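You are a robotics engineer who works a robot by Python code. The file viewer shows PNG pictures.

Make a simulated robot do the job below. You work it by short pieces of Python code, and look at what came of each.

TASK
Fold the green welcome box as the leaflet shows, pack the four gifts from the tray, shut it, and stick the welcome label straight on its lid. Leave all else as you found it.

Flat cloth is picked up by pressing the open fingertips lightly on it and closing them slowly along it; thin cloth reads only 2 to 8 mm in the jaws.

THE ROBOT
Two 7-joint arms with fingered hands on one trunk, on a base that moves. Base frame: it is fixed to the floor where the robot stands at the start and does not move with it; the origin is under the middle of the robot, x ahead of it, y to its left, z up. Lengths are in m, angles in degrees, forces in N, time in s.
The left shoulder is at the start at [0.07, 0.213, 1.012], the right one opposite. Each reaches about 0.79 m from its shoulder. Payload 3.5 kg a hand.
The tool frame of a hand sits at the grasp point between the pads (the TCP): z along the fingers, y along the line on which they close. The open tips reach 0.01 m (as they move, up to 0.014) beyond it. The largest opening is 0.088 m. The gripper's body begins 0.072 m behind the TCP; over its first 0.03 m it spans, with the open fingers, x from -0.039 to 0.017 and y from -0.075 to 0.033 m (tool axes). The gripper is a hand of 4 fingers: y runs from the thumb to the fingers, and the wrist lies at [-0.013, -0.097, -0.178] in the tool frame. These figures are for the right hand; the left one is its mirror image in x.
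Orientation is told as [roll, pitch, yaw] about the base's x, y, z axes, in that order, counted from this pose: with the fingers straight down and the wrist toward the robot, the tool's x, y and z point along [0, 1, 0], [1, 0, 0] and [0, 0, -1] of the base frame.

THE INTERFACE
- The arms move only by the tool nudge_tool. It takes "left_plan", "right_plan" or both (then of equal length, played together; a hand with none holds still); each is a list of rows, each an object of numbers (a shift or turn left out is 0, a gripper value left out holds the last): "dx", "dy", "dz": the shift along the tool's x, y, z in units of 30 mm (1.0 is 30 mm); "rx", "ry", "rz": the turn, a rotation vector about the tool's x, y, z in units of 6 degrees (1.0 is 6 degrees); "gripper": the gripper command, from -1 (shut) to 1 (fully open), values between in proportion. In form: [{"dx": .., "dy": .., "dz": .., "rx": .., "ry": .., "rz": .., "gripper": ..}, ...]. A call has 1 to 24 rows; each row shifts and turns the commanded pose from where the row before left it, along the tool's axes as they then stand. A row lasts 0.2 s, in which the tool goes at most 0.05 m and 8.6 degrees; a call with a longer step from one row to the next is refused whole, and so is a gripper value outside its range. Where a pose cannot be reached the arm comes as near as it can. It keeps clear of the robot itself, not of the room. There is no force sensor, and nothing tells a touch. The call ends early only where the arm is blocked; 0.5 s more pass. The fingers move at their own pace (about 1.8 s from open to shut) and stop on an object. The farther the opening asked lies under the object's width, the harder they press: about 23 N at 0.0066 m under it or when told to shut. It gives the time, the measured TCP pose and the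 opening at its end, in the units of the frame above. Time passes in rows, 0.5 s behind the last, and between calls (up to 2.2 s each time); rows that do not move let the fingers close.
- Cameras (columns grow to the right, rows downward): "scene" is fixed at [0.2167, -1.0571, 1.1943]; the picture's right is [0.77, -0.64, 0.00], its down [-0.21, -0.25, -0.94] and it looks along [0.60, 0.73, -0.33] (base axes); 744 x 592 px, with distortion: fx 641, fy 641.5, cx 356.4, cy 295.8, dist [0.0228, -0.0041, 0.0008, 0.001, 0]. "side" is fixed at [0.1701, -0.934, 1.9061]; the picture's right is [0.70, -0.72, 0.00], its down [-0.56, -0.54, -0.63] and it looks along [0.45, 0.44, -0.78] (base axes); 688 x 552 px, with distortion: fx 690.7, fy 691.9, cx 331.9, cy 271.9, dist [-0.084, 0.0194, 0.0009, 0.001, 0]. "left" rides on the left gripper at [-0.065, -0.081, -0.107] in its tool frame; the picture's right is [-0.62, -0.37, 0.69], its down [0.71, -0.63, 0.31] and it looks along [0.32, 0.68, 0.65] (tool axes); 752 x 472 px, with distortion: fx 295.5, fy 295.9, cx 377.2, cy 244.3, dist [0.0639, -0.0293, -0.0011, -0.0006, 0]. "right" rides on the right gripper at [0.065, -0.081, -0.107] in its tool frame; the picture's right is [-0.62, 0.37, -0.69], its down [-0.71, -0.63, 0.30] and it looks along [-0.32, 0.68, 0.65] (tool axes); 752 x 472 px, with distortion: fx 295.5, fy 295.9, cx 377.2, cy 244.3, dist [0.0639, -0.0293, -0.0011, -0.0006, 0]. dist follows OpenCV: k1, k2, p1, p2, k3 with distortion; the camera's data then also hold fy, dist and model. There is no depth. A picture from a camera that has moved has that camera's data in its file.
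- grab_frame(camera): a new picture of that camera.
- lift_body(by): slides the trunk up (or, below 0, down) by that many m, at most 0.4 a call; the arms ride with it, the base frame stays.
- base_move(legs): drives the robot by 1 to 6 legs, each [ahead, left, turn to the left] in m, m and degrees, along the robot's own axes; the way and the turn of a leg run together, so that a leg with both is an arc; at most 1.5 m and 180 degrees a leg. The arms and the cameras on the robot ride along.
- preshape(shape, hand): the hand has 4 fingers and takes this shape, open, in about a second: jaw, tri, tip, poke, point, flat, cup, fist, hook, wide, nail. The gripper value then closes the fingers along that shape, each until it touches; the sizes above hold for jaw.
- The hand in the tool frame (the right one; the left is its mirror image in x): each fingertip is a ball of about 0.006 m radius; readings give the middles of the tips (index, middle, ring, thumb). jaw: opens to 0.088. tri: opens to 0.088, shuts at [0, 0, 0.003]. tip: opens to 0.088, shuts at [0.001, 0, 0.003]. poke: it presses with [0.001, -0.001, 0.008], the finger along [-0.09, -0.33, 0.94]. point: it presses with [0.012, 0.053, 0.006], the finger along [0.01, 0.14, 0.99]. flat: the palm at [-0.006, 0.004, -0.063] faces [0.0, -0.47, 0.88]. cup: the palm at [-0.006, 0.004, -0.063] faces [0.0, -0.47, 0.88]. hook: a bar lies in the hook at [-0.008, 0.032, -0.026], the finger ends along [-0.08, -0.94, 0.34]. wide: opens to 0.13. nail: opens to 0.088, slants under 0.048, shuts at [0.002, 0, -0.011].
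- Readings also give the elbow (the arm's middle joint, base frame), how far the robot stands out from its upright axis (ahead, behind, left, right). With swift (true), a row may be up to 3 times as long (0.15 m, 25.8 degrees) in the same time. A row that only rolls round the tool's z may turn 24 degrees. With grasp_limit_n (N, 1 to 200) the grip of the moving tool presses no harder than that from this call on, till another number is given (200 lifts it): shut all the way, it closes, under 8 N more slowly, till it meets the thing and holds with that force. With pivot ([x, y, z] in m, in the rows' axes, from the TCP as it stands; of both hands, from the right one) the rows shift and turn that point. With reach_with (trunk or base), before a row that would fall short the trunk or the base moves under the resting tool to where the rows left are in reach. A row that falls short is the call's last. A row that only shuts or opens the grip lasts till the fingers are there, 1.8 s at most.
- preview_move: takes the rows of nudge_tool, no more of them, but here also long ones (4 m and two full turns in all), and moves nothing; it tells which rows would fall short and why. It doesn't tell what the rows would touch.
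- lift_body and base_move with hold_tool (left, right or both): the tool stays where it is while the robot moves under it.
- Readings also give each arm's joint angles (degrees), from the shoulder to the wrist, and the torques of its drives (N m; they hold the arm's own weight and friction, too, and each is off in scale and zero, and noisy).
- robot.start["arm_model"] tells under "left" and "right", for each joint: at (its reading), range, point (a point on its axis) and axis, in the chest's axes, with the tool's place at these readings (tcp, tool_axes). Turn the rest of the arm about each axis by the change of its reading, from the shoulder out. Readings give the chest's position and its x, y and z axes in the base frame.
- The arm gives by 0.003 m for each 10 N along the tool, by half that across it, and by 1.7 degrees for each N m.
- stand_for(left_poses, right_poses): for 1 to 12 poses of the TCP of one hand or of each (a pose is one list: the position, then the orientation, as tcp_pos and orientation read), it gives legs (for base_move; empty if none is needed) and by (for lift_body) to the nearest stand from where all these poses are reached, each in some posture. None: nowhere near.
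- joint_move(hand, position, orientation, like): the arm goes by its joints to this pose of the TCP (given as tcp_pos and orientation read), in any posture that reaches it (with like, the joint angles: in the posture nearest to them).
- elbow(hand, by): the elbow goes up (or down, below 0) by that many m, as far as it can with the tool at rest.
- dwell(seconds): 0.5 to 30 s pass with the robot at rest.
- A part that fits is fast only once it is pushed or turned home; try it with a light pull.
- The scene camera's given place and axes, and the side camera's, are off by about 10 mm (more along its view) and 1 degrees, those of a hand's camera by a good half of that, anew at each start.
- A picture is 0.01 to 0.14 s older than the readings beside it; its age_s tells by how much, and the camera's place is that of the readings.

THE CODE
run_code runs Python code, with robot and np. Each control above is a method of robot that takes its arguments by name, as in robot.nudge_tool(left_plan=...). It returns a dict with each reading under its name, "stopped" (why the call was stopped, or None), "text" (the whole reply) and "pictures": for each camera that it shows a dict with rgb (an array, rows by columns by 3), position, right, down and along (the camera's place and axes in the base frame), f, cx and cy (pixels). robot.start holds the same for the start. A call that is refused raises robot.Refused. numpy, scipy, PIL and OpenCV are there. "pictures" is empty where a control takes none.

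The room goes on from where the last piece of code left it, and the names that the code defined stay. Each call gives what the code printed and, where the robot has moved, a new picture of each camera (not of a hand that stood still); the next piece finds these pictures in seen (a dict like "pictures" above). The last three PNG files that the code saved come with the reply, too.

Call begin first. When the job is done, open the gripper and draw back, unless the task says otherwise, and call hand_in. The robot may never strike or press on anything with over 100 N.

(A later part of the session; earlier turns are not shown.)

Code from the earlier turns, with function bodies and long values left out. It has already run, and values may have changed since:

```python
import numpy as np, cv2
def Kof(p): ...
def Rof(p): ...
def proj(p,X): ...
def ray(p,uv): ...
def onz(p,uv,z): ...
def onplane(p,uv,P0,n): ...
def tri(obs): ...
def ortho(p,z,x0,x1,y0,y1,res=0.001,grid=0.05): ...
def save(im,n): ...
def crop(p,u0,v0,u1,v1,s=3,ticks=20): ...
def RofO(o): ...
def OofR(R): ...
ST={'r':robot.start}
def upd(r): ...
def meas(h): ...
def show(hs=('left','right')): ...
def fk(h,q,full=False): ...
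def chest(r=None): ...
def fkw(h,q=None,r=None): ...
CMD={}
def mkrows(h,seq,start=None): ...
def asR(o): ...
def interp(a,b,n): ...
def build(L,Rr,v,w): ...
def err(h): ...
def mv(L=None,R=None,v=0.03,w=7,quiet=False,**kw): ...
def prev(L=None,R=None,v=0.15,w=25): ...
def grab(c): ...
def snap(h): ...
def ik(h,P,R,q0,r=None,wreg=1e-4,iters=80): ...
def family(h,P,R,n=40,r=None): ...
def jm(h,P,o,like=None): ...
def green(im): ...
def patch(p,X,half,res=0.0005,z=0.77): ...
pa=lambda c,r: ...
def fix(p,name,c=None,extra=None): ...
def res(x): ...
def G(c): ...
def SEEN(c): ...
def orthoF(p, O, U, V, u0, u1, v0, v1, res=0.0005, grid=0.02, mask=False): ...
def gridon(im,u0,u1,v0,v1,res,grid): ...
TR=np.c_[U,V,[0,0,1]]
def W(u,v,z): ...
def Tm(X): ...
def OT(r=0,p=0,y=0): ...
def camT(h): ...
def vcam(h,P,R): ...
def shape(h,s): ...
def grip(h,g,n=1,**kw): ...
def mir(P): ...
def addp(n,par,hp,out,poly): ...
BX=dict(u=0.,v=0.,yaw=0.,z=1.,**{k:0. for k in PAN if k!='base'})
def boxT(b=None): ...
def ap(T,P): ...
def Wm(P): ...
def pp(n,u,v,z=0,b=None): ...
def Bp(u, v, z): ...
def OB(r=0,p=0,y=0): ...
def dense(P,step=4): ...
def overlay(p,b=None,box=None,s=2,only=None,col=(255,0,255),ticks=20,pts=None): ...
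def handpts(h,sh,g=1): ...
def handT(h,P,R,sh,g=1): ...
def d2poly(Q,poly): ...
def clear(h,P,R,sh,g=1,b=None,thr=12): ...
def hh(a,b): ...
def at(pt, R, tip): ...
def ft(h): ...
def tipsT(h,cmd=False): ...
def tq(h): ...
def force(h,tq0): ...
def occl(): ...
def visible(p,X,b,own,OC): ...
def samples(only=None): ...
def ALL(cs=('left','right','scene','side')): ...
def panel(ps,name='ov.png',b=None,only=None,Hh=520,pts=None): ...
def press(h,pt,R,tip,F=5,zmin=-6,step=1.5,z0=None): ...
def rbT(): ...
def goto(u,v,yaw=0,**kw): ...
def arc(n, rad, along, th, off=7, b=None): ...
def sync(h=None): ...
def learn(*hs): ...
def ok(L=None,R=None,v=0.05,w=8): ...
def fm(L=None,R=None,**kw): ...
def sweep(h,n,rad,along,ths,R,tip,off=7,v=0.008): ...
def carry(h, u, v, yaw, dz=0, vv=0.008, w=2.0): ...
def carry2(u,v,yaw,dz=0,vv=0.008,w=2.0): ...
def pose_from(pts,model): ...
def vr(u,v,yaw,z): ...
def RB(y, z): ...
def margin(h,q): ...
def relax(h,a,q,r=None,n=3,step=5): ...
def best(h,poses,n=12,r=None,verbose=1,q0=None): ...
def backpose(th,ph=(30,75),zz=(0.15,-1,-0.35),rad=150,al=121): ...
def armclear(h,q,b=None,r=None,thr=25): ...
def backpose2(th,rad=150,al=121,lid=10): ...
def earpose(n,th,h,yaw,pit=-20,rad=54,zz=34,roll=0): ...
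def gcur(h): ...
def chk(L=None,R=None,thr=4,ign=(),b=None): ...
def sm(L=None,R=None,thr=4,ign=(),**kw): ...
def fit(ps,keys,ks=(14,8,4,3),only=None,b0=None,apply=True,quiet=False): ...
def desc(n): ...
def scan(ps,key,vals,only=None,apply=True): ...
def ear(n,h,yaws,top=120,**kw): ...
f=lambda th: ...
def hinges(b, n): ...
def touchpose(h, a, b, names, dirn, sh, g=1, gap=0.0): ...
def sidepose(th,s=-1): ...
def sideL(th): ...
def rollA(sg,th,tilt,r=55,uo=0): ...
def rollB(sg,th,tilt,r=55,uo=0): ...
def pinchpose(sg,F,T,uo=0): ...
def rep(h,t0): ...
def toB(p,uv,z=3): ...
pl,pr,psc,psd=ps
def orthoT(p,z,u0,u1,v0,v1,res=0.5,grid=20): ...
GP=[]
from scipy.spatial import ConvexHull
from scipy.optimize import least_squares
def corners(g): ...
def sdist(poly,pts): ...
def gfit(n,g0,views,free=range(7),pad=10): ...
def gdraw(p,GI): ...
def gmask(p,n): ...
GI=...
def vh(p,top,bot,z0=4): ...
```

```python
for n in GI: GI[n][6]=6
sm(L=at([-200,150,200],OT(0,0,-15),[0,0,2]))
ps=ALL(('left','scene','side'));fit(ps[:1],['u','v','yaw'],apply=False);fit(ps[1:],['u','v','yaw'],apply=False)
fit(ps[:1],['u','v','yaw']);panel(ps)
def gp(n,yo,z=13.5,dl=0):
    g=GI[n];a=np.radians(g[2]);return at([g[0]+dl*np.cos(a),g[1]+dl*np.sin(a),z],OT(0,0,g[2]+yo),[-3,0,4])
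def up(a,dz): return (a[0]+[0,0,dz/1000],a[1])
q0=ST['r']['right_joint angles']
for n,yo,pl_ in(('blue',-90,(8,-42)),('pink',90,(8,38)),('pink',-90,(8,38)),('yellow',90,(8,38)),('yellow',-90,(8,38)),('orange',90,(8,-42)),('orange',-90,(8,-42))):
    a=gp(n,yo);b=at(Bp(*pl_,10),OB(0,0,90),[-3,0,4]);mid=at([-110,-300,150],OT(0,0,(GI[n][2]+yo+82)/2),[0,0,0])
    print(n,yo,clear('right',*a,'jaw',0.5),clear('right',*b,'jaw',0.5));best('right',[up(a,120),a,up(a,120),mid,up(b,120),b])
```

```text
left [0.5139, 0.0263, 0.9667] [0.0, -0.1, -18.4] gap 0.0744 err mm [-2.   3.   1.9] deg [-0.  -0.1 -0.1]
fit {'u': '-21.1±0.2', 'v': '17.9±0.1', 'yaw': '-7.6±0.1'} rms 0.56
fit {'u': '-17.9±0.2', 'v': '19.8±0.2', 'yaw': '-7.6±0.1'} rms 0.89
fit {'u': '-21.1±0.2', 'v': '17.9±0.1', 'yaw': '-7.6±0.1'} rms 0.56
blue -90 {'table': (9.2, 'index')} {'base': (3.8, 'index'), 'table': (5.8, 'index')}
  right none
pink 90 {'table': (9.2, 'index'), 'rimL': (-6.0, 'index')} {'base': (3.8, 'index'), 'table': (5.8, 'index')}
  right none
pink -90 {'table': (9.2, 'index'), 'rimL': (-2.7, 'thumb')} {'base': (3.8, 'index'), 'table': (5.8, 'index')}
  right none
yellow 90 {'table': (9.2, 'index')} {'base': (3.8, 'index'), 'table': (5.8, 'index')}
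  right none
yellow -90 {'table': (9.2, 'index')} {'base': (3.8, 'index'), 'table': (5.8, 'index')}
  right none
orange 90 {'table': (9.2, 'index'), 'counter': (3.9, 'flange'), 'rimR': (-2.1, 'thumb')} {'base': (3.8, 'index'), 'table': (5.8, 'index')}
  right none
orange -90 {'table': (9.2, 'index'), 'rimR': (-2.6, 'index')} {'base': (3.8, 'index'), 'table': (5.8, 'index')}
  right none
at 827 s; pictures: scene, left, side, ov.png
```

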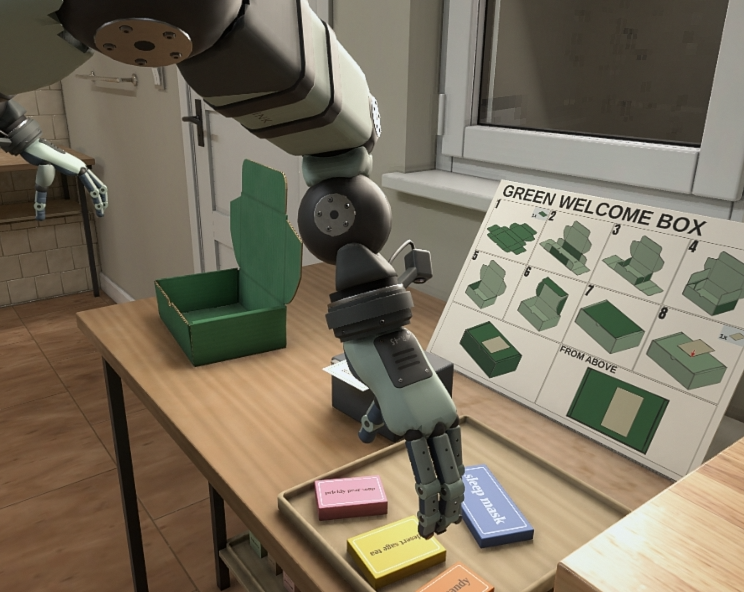

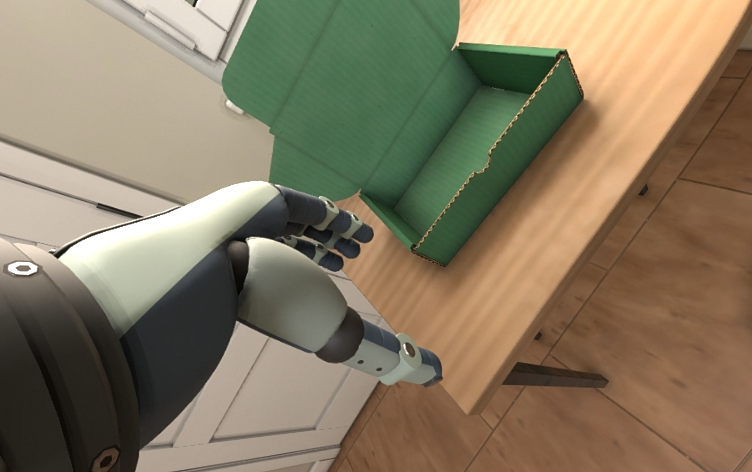

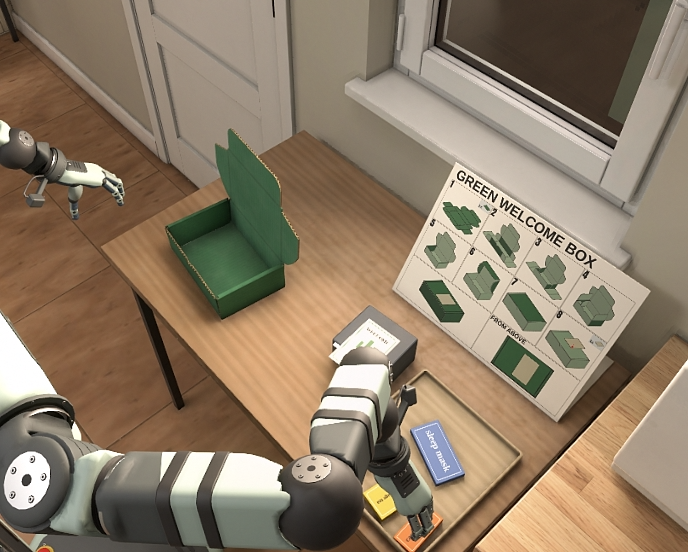

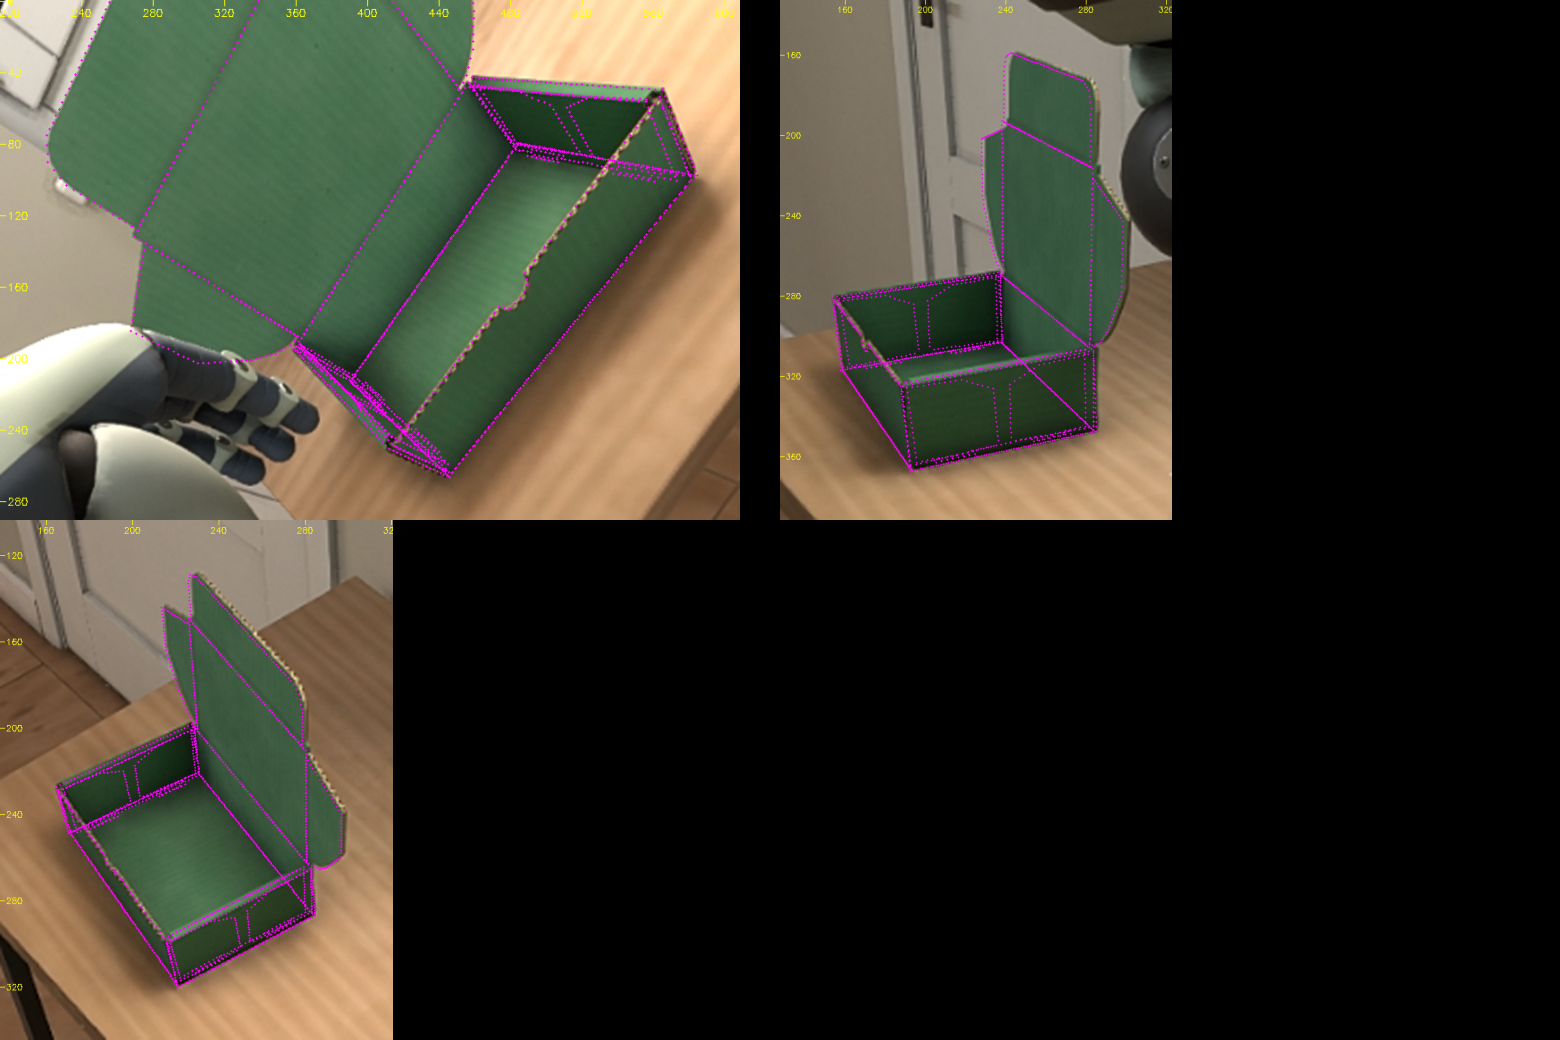

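```python
import time
t_=time.time()
def seqs(n,yo,pl_):
    a=gp(n,yo);b=at(Bp(*pl_,10),OB(0,0,90),[-3,0,4]);mid=at([-110,-300,150],OT(0,0,(GI[n][2]+yo+82)/2),[0,0,0])
    return [up(a,120),a,up(a,120),mid,up(b,120),b]
for st in [(-530,-130,0,1.18),(-530,-130,0,1.10),(-510,-170,0,1.12),(-540,-90,0,1.12)]:
    print(st);r_=vr(*st)
    for x in (('blue',-90,(8,-42)),('pink',-90,(8,38)),('yellow',90,(8,38)),('yellow',-90,(8,38)),('orange',-90,(8,-42))):
        print(x[:2],end='');best('right',seqs(*x),r=r_,n=6)
    if time.time()-t_>100: break
```

```text
(-530, -130, 0, 1.18)
('blue', -90)  right 11 [ 63.  72. 116.  93.  59.  30. -59.] [  71.    1.   84.   55.   42.   -8. -121.] 319
('pink', -90)  right none
('yellow', 90)  right 1 [ 128.   47.  -25.   79.  -41.  -56. -102.] [ 77. -22.  47.  31.  16. -30. -88.] 338
('yellow', -90)  right none
('orange', -90)  right none
(-530, -130, 0, 1.1)
('blue', -90)  right 8 [ 81.  72. 111.  94.  74.  26. -54.] [  80.    5.   87.   66.   48.   -7. -112.] 285
('pink', -90)  right none
('yellow', 90)  right 8 [ 139.   67.   27.   76.   68.  -57. -164.] [  85.  -14.   71.   45.   38.  -20. -102.] 305
('yellow', -90)  right 3 [141.  28.   8. 110.  66. -11.  59.] [ 87. -14.  66.  46.  33. -22. -97.] 311
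('orange', -90)  right none
(-510, -170, 0, 1.12)
('blue', -90)  right 3 [ 77.  72. 112. 105.  76.  30. -43.] [  77.   -1.   86.   63.   46.   -3. -110.] 292
('pink', -90)  right none
('yellow', 90)  right 0 [ 117.   80.   64.   88.   79.  -40. -160.] [ 83. -23.  62.  38.  30. -23. -94.] 315
('yellow', -90)  right none
('orange', -90)  right none
(-540, -90, 0, 1.12)
('blue', -90)  right 12 [ 83.  73. 104.  85.  64.  22. -63.] [  78.   11.   86.   67.   46.   -9. -116.] 296
('pink', -90)  right none
('yellow', 90)  right 15 [ 135.   60.   10.   67.   44.  -70. -157.] [  82.   -7.   75.   48.   40.  -18. -109.] 309
('yellow', -90)  right 5 [137.  35.   8. 102.  67.  -7.  52.] [  85.   -8.   66.   51.   31.  -21. -100.] 323
('orange', -90)  right 5 [143.  51.   7.  97.  67.   7.  25.] [  89.    9.   64.   71.   28.  -17. -100.] 340
at 827 s; pictures: none, as the robot has not moved
```

```python
sm(R=[at([-130,-620,220],OT(0,0,-80),[0,0,2]),at([-90,-640,230],OT(0,0,-22),[0,0,2])],L=at([-200,150,250],OT(0,0,-15),[0,0,2]),thr=20)
goto(-540,-90,0)
upd(robot.lift_body(by=1.12-ST['r']['chest position'][2]));sync()
grip('right',0.55)
a=gp('blue',-90);sm(R=up(a,70),thr=20)
upd(robot.dwell(seconds=0.5));p=G('right');print(ft('right'))
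g=gfit('blue',GI['blue'],[p],free=[0,1,2]);
save(cv2.resize(gdraw(p,GI),None,fx=2,fy=2,interpolation=cv2.INTER_CUBIC),'a.png');show()
```

```text
left [0.515, 0.0232, 1.0148] [0.0, -0.1, -18.4] gap 0.0744 err mm [-0.9 -0.1  0. ] deg [-0.  -0.1 -0.1]
right [0.5804, -0.7727, 0.995] [0.0, 0.3, -25.3] gap 0.0806 err mm [-0.1 -1.   0.2] deg [ 0.1  0.3 -0. ]
base [-547.3748  -91.2774    0.0834] None
right [0.6757, -0.711, 0.8474] [0.1, 0.3, -25.6] gap 0.0693 err mm [ 1.5 -1.1 -2.9] deg [ 0.2  0.2 -0.3]
[[  4.3  40.4   4.1]
 [-10.4  40.    3.7]
 [-23.3  41.6   0.2]
 [  0.  -40.9   3. ]]
blue [  -0.7 -575.6   68.4  108.1   52.8   17.4    6. ] med 0.47 1
left [0.5702, 0.1338, 0.9554] [0.0, -0.1, -18.7] gap 0.0744 jaw q [140.7, 95.7, 62.9, 130.4, 76.0, 1.7, -68.5] elb [0.2665, 0.307, 1.1072]
right [0.6758, -0.7109, 0.8473] [0.1, 0.3, -25.6] gap 0.0693 jaw q [127.2, 59.4, 22.7, 87.4, 31.3, 7.8, -42.1] elb [0.3468, -0.6678, 1.1939]
t 840.7 stopped None base [0.1553, -0.1978, -3.2] chest [0.1616, -0.1956, 1.1182]
at 841 s; pictures: scene, right, left, side, a.png
```

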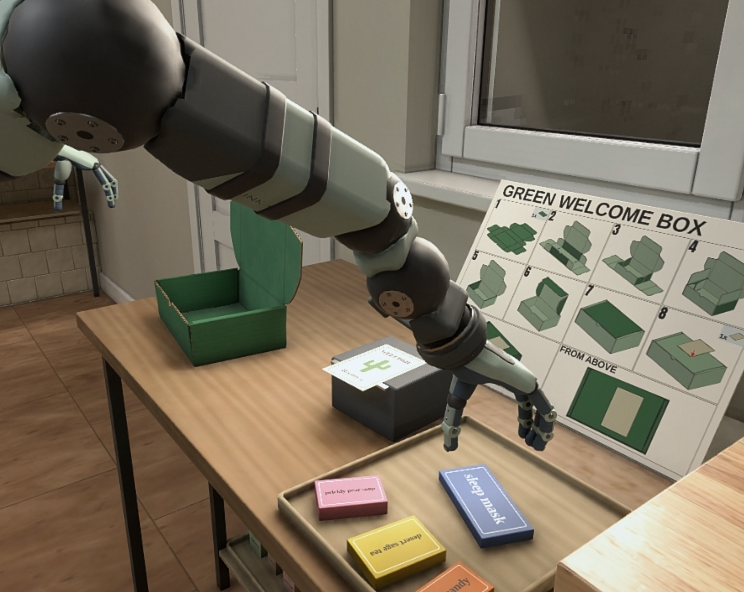

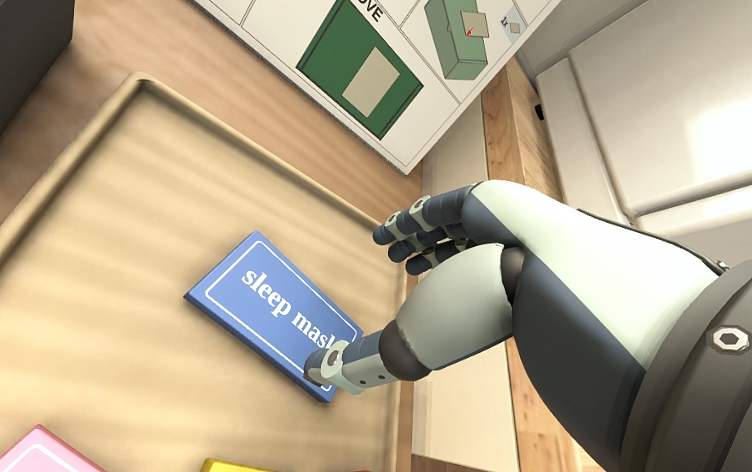

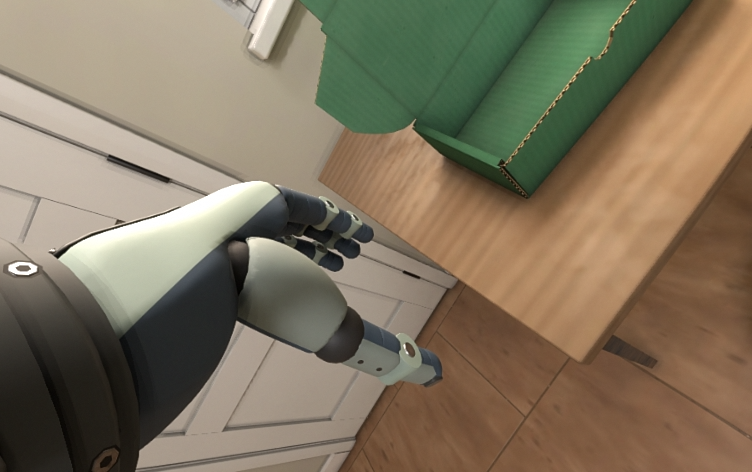

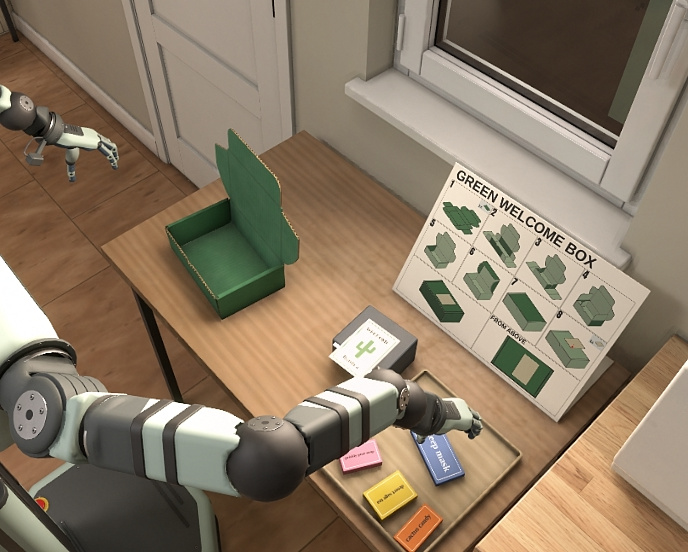

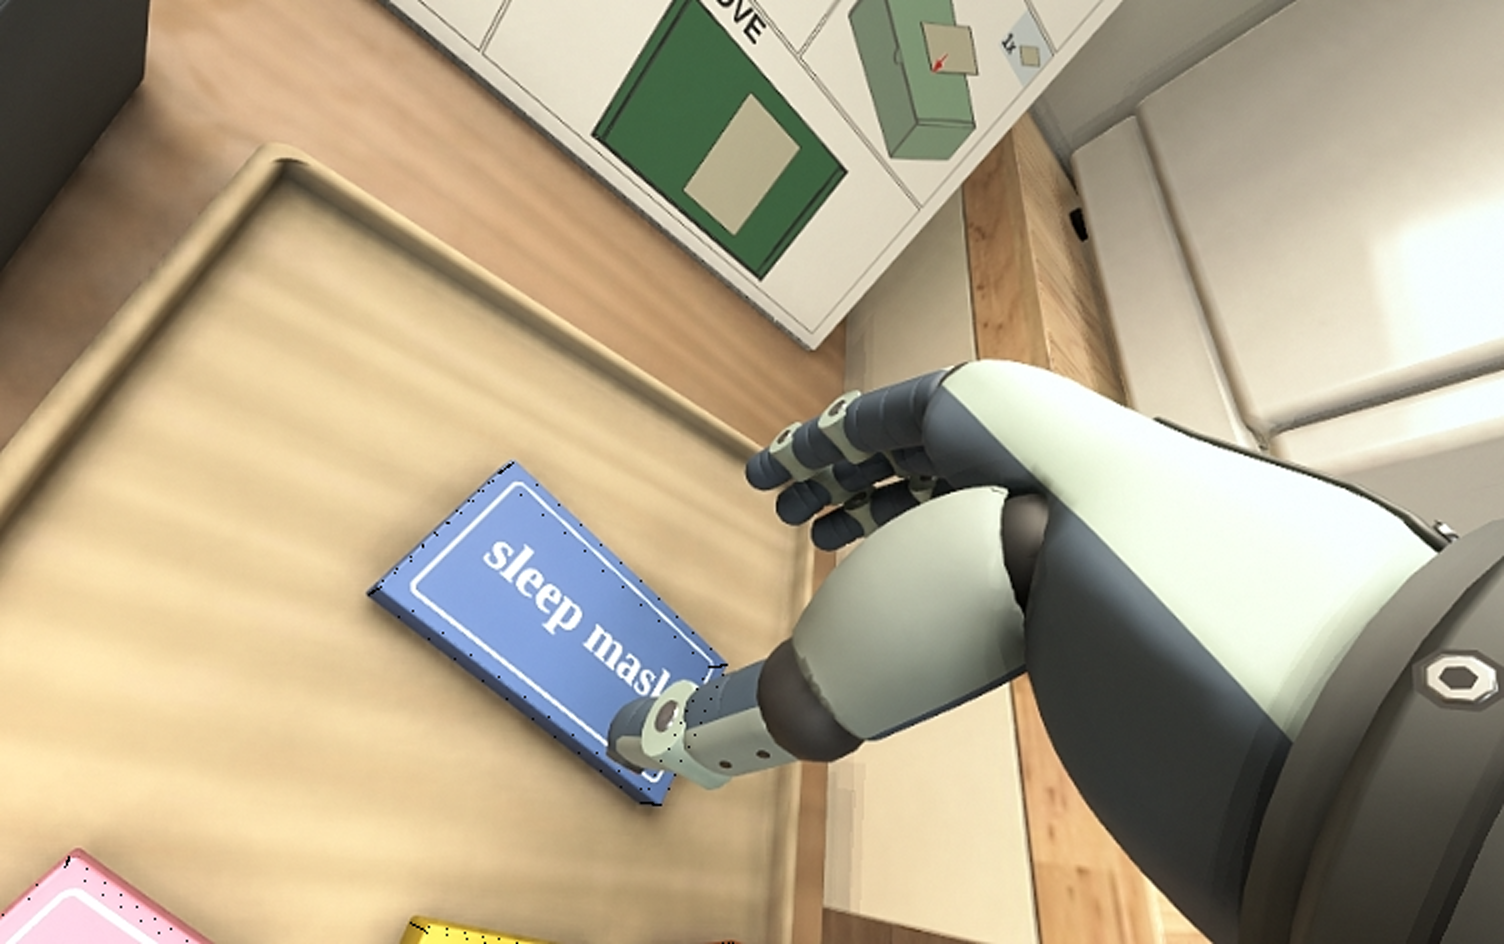

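```python
shape('right','tri');grip('right',0.55);print(ft('right'))
def pick(n,yo,z=13,dl=0,F=12,lift=60):
    a=gp(n,yo,z,dl)
    mv(R=up(a,16),v=0.015,quiet=True);mv(R=up(a,6),v=0.004,quiet=True);t0=tq('right')
    for dz in(3,0):
        mv(R=up(a,dz),v=0.003,quiet=True);f=force('right',t0);print(dz,np.round(f,1),np.round(tipsT('right')[[0,1,3]],1).tolist())
        if f[2]>5: print('contact');break
    grip('right',-1,grasp_limit_n=F);grip('right',-1,n=2);print('gap',ST['r']['right_finger_gap'],np.round(tipsT('right'),1).tolist())
    P,R=CMD['right'];mv(R=up((P,R),12),v=0.005,quiet=True);mv(R=up((P,R),lift),v=0.015);return (P,R)
a0=pick('blue',-90)
```

```text
[[  7.5  40.3   3.7]
 [ -7.6  40.3   5.3]
 [-20.7  -5.5 -46.6]
 [  0.5 -39.8   3.1]]
3 [-0.3 -0.4  1.2] [[39.5, -581.9, 17.3], [33.8, -595.9, 15.7], [-37.5, -558.6, 17.9]]
0 [-0.2 -0.2  0.6] [[39.5, -581.4, 13.1], [33.9, -595.4, 11.5], [-37.4, -558.1, 13.7]]
gap 0.0499 [[30.8, -578.0, 13.7], [23.9, -590.9, 14.1], [-14.4, -589.6, 70.3], [-31.0, -561.6, 13.6]]
right [0.6739, -0.7094, 0.8396] [0.0, -0.1, -25.1] gap 0.0495 err mm [-0.3  0.5 -0.2] deg [-0.  -0.1  0.2]
at 851 s; pictures: scene, right, side
```

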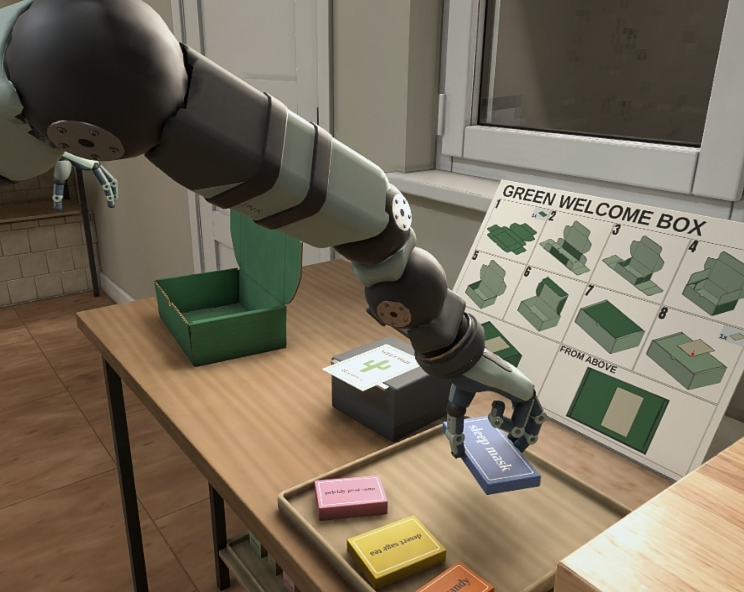

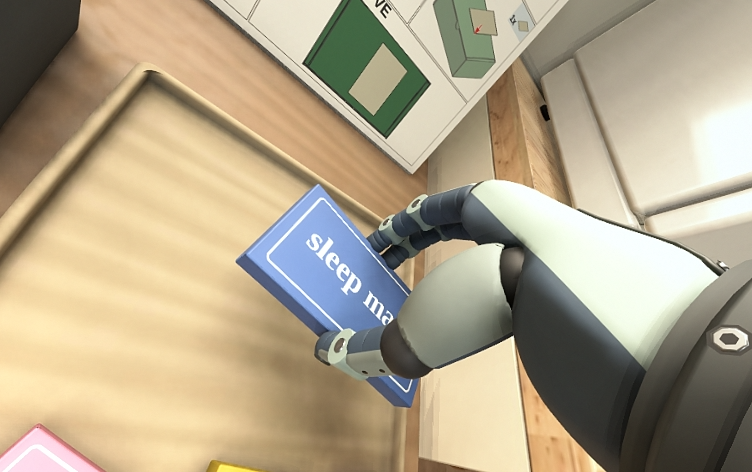

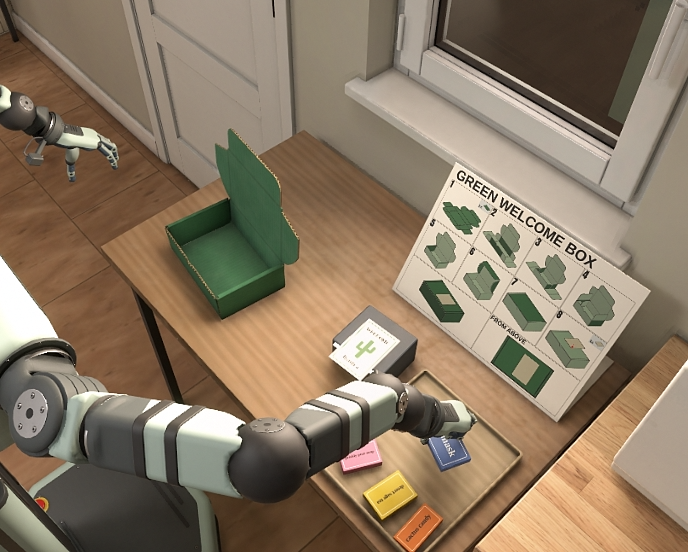

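```python
def bpose(u,v,z): return at(Bp(u,v,z),OB(0,0,90),[-3,0,4])
sm(R=[up(a0,140),at([-100,-330,160],OT(0,0,30),[0,0,0]),bpose(0,-42,120)],v=0.025)
upd(robot.dwell(seconds=0.5))
ps=ALL();fit(ps[:2],['u','v','yaw']);
def held(n,zoff):
    P,R=meas('right');c=Tm(P+R@np.array([-3,0,4])/1000);hd=np.degrees(np.arctan2(*(TR.T@R[:,0])[1::-1]));g=GI[n].copy();th=g[5]-g[6];g[:3]=c[0],c[1],hd;g[6]=c[2]-zoff;g[5]=g[6]+th;return g
g=held('blue',7);g2=gfit('blue',g,[ps[1]],free=[0,1,2]);print(np.round(g,1))
panel(ps);save(cv2.resize(gdraw(ps[1],{'b':g}),None,fx=2,fy=2,interpolation=cv2.INTER_CUBIC),'a.png')
```

```text
right [0.6747, -0.1582, 0.8891] [-0.1, 0.2, 79.0] gap 0.0495 err mm [-1.3  1.3  2.3] deg [-0.2 -0.1 -0.1]
fit {'u': '-19.4±0.1', 'v': '19.4±0.1', 'yaw': '-7.7±0.1'} rms 0.58
blue [-27.6 -23.  171.7 108.1  52.8 125.2 113.8] med 0.79 1
[-28.6 -23.3 172.4 108.1  52.8 125.2 113.8]
at 858 s; pictures: scene, right, side, ov.png, a.png
```

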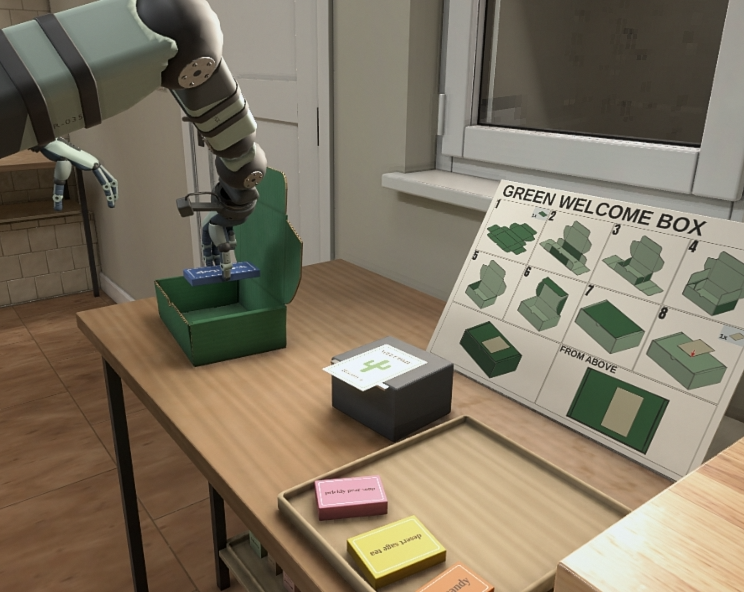

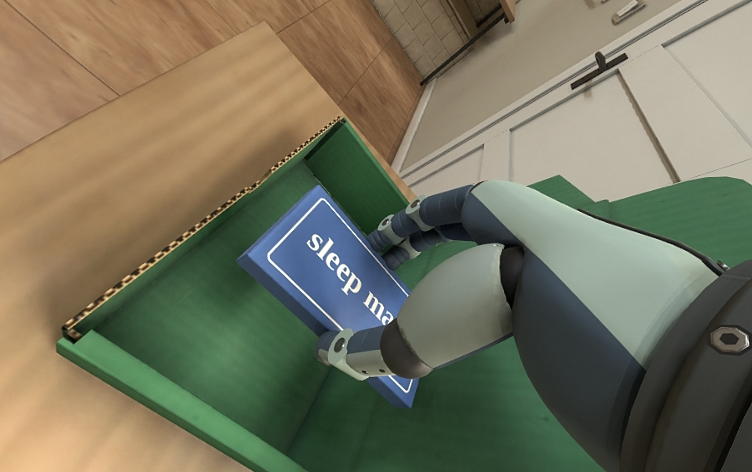

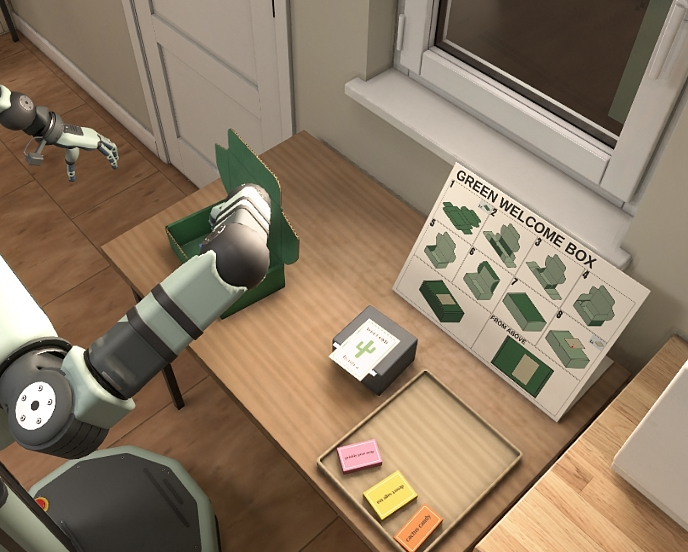

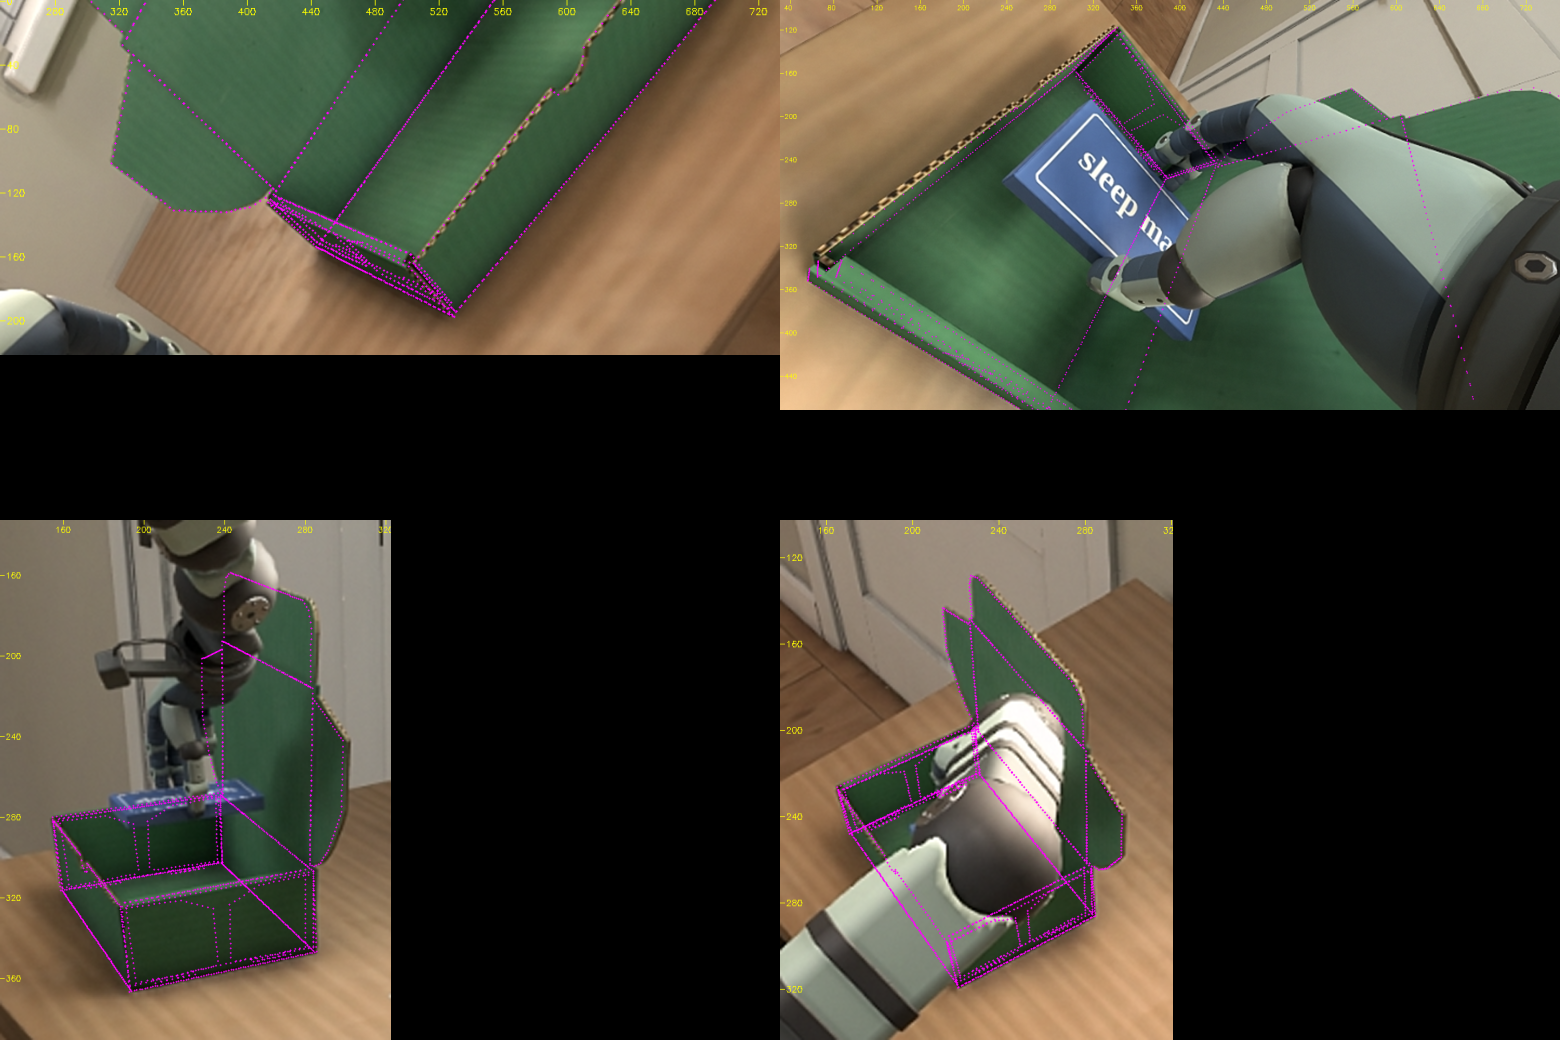

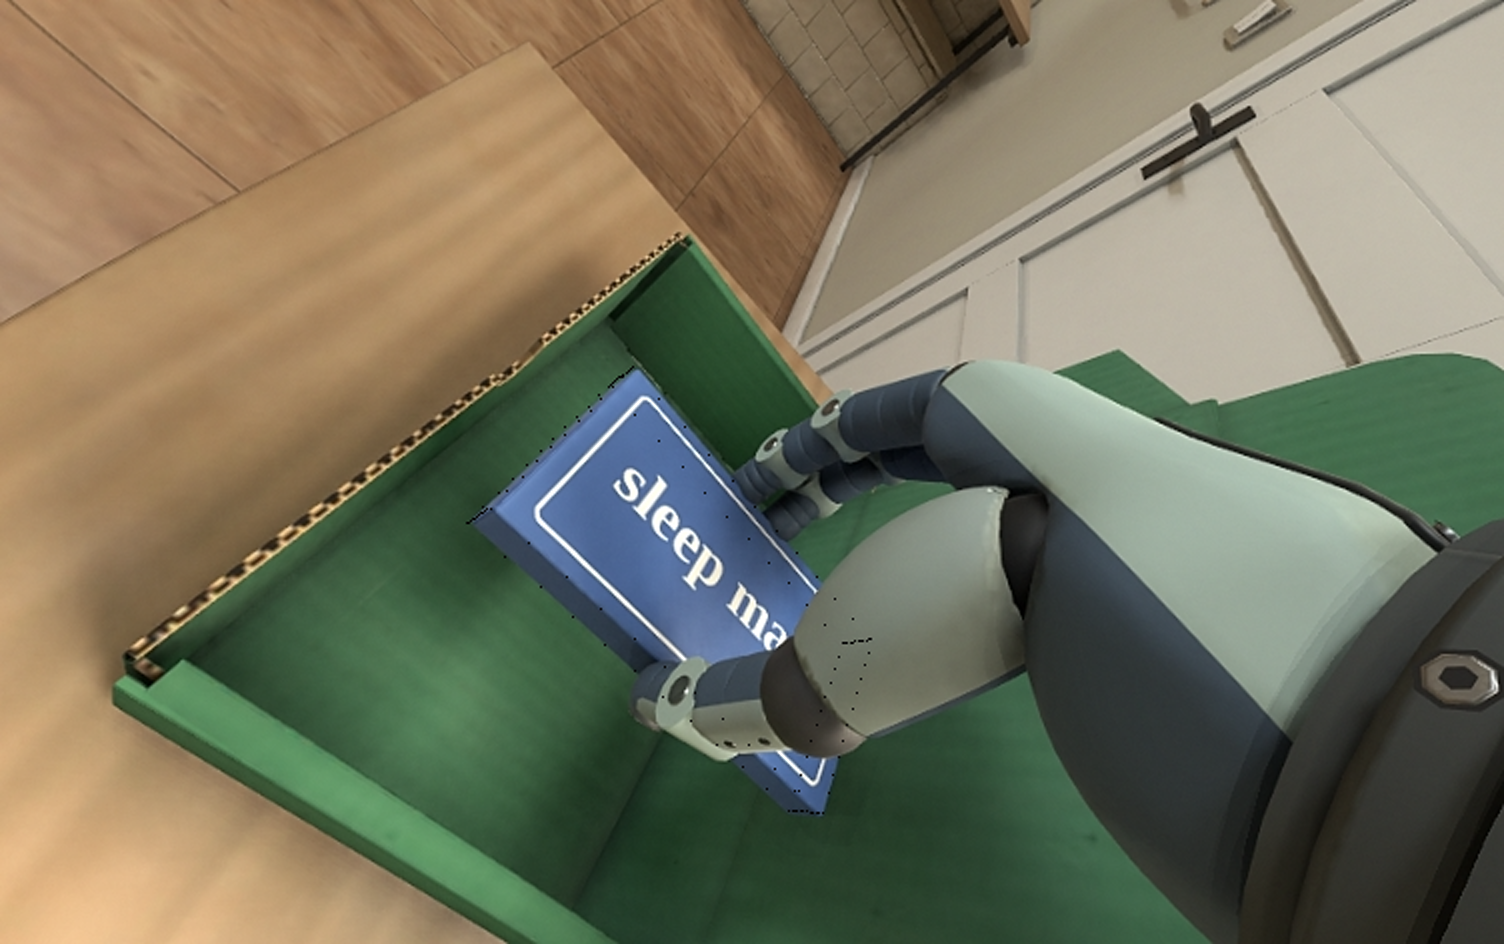

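```python
def place(n,u,v,z,op):
    sm(R=bpose(u,v,85),v=0.015,quiet=True);sm(R=bpose(u,v,z+14),v=0.015,quiet=True);mv(R=bpose(u,v,z+6),v=0.004,quiet=True);t0=tq('right')
    for dz in(3,1,-0.5):
        mv(R=bpose(u,v,z+dz),v=0.003,quiet=True);f=force('right',t0);print(dz,np.round(f,1),np.round(tipsT('right')[[0,1,3],2],1))
        if f[2]>2.5: break
    grip('right',op/44-1);grip('right',op/44-1,n=2);print('gap',ST['r']['right_finger_gap'])
    mv(R=bpose(u,v,z+25),v=0.008,quiet=True);mv(R=bpose(u-8,v,125),v=0.025,quiet=True)
place('blue',10,-40,9,64)
ps=ALL();fit(ps[:2],['u','v','yaw'])
c=Bp(10,-40,0);GB={'blue':np.array([c[0],c[1],BX['yaw'],108.1,52.8,13.4,2])};GB['blue']=gfit('blue',GB['blue'],[ps[1],ps[3]],free=[0,1,2]);print(c)
```

```text
3 [ 0.5  1.5 -2.2] [12.3 13.  13.4]
1 [ 0.2  0.2 -0.4] [11.  11.7 12.1]
-0.5 [1.5 1.4 0.2] [9.1 9.9 9.5]
gap 0.0653
fit {'u': '-19.4±0.1', 'v': '19.8±0.1', 'yaw': '-7.6±0.1'} rms 0.6
blue [-14.5 -18.2  -7.8 108.1  52.8  13.4   2. ] med 0.35 1
[-14.7812 -21.1801   0.    ]
at 868 s; pictures: scene, right, side
```

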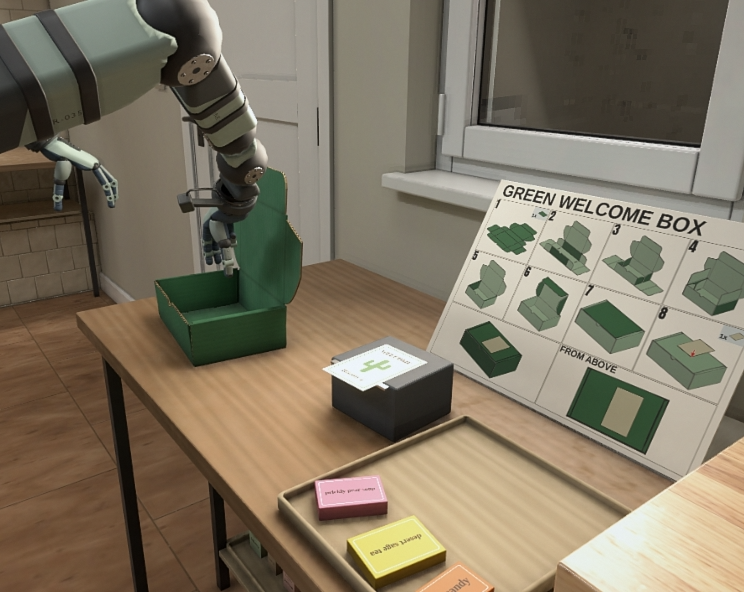

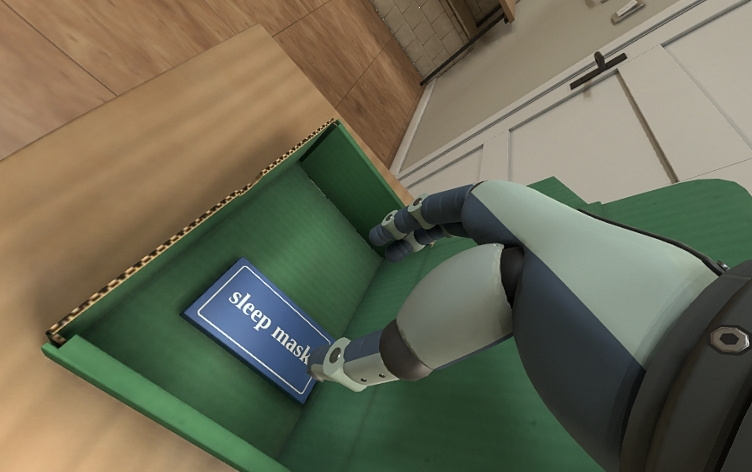

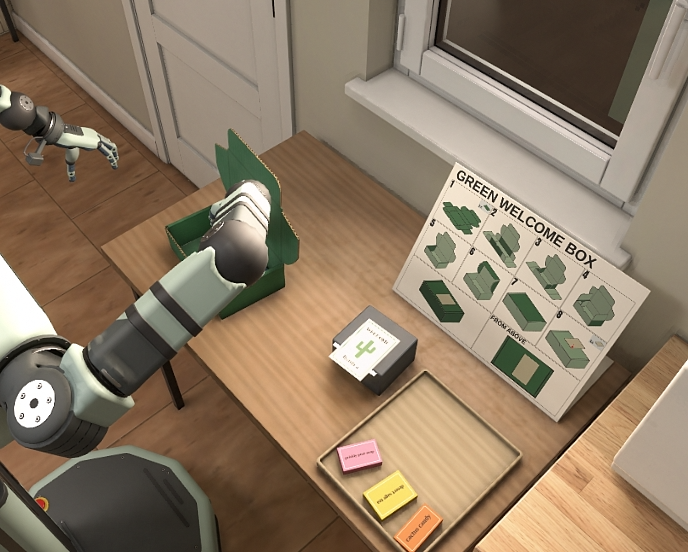

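```python
grip('right',66/44-1)
a=gp('yellow',-90)
Wy=[at([-110,-250,160],OT(0,0,30),[0,0,0]),at([-120,-480,150],OT(0,0,-45),[0,0,0]),up(a,55)]
print(ok(R=Wy+[a]))
sm(R=Wy,thr=15)
upd(robot.dwell(seconds=0.5));p=G('right');show(('right',))
g=gfit('yellow',GI['yellow'],[p],free=[0,1,2]);g_=gfit('orange',GI['orange'],[p],free=[0,1,2])
save(cv2.resize(gdraw(p,GI),None,fx=2,fy=2,interpolation=cv2.INTER_CUBIC),'a.png')
```

```text
True
right [0.5598, -0.7085, 0.8356] [-0.2, 0.2, -101.8] gap 0.0672 err mm [ 0.5 -1.5  0.3] deg [ 0.2  0.2 -0.1]
right [0.5586, -0.7067, 0.8354] [-0.2, 0.1, -101.7] gap 0.0672 tri q [122.4, 40.6, 18.5, 95.4, 69.8, 2.0, 51.8] elb [0.4159, -0.6082, 1.2239]
t 875.9 stopped None base [0.1553, -0.1978, -3.2] chest [0.1621, -0.1961, 1.1236]
yellow [-120.  -578.3   -8.    72.7   54.3   18.5    6. ] med 0.9 1
orange [-124.4 -645.3    4.5   78.    37.2   22.5    6. ] med 1.18 1
at 876 s; pictures: scene, right, side, a.png
```

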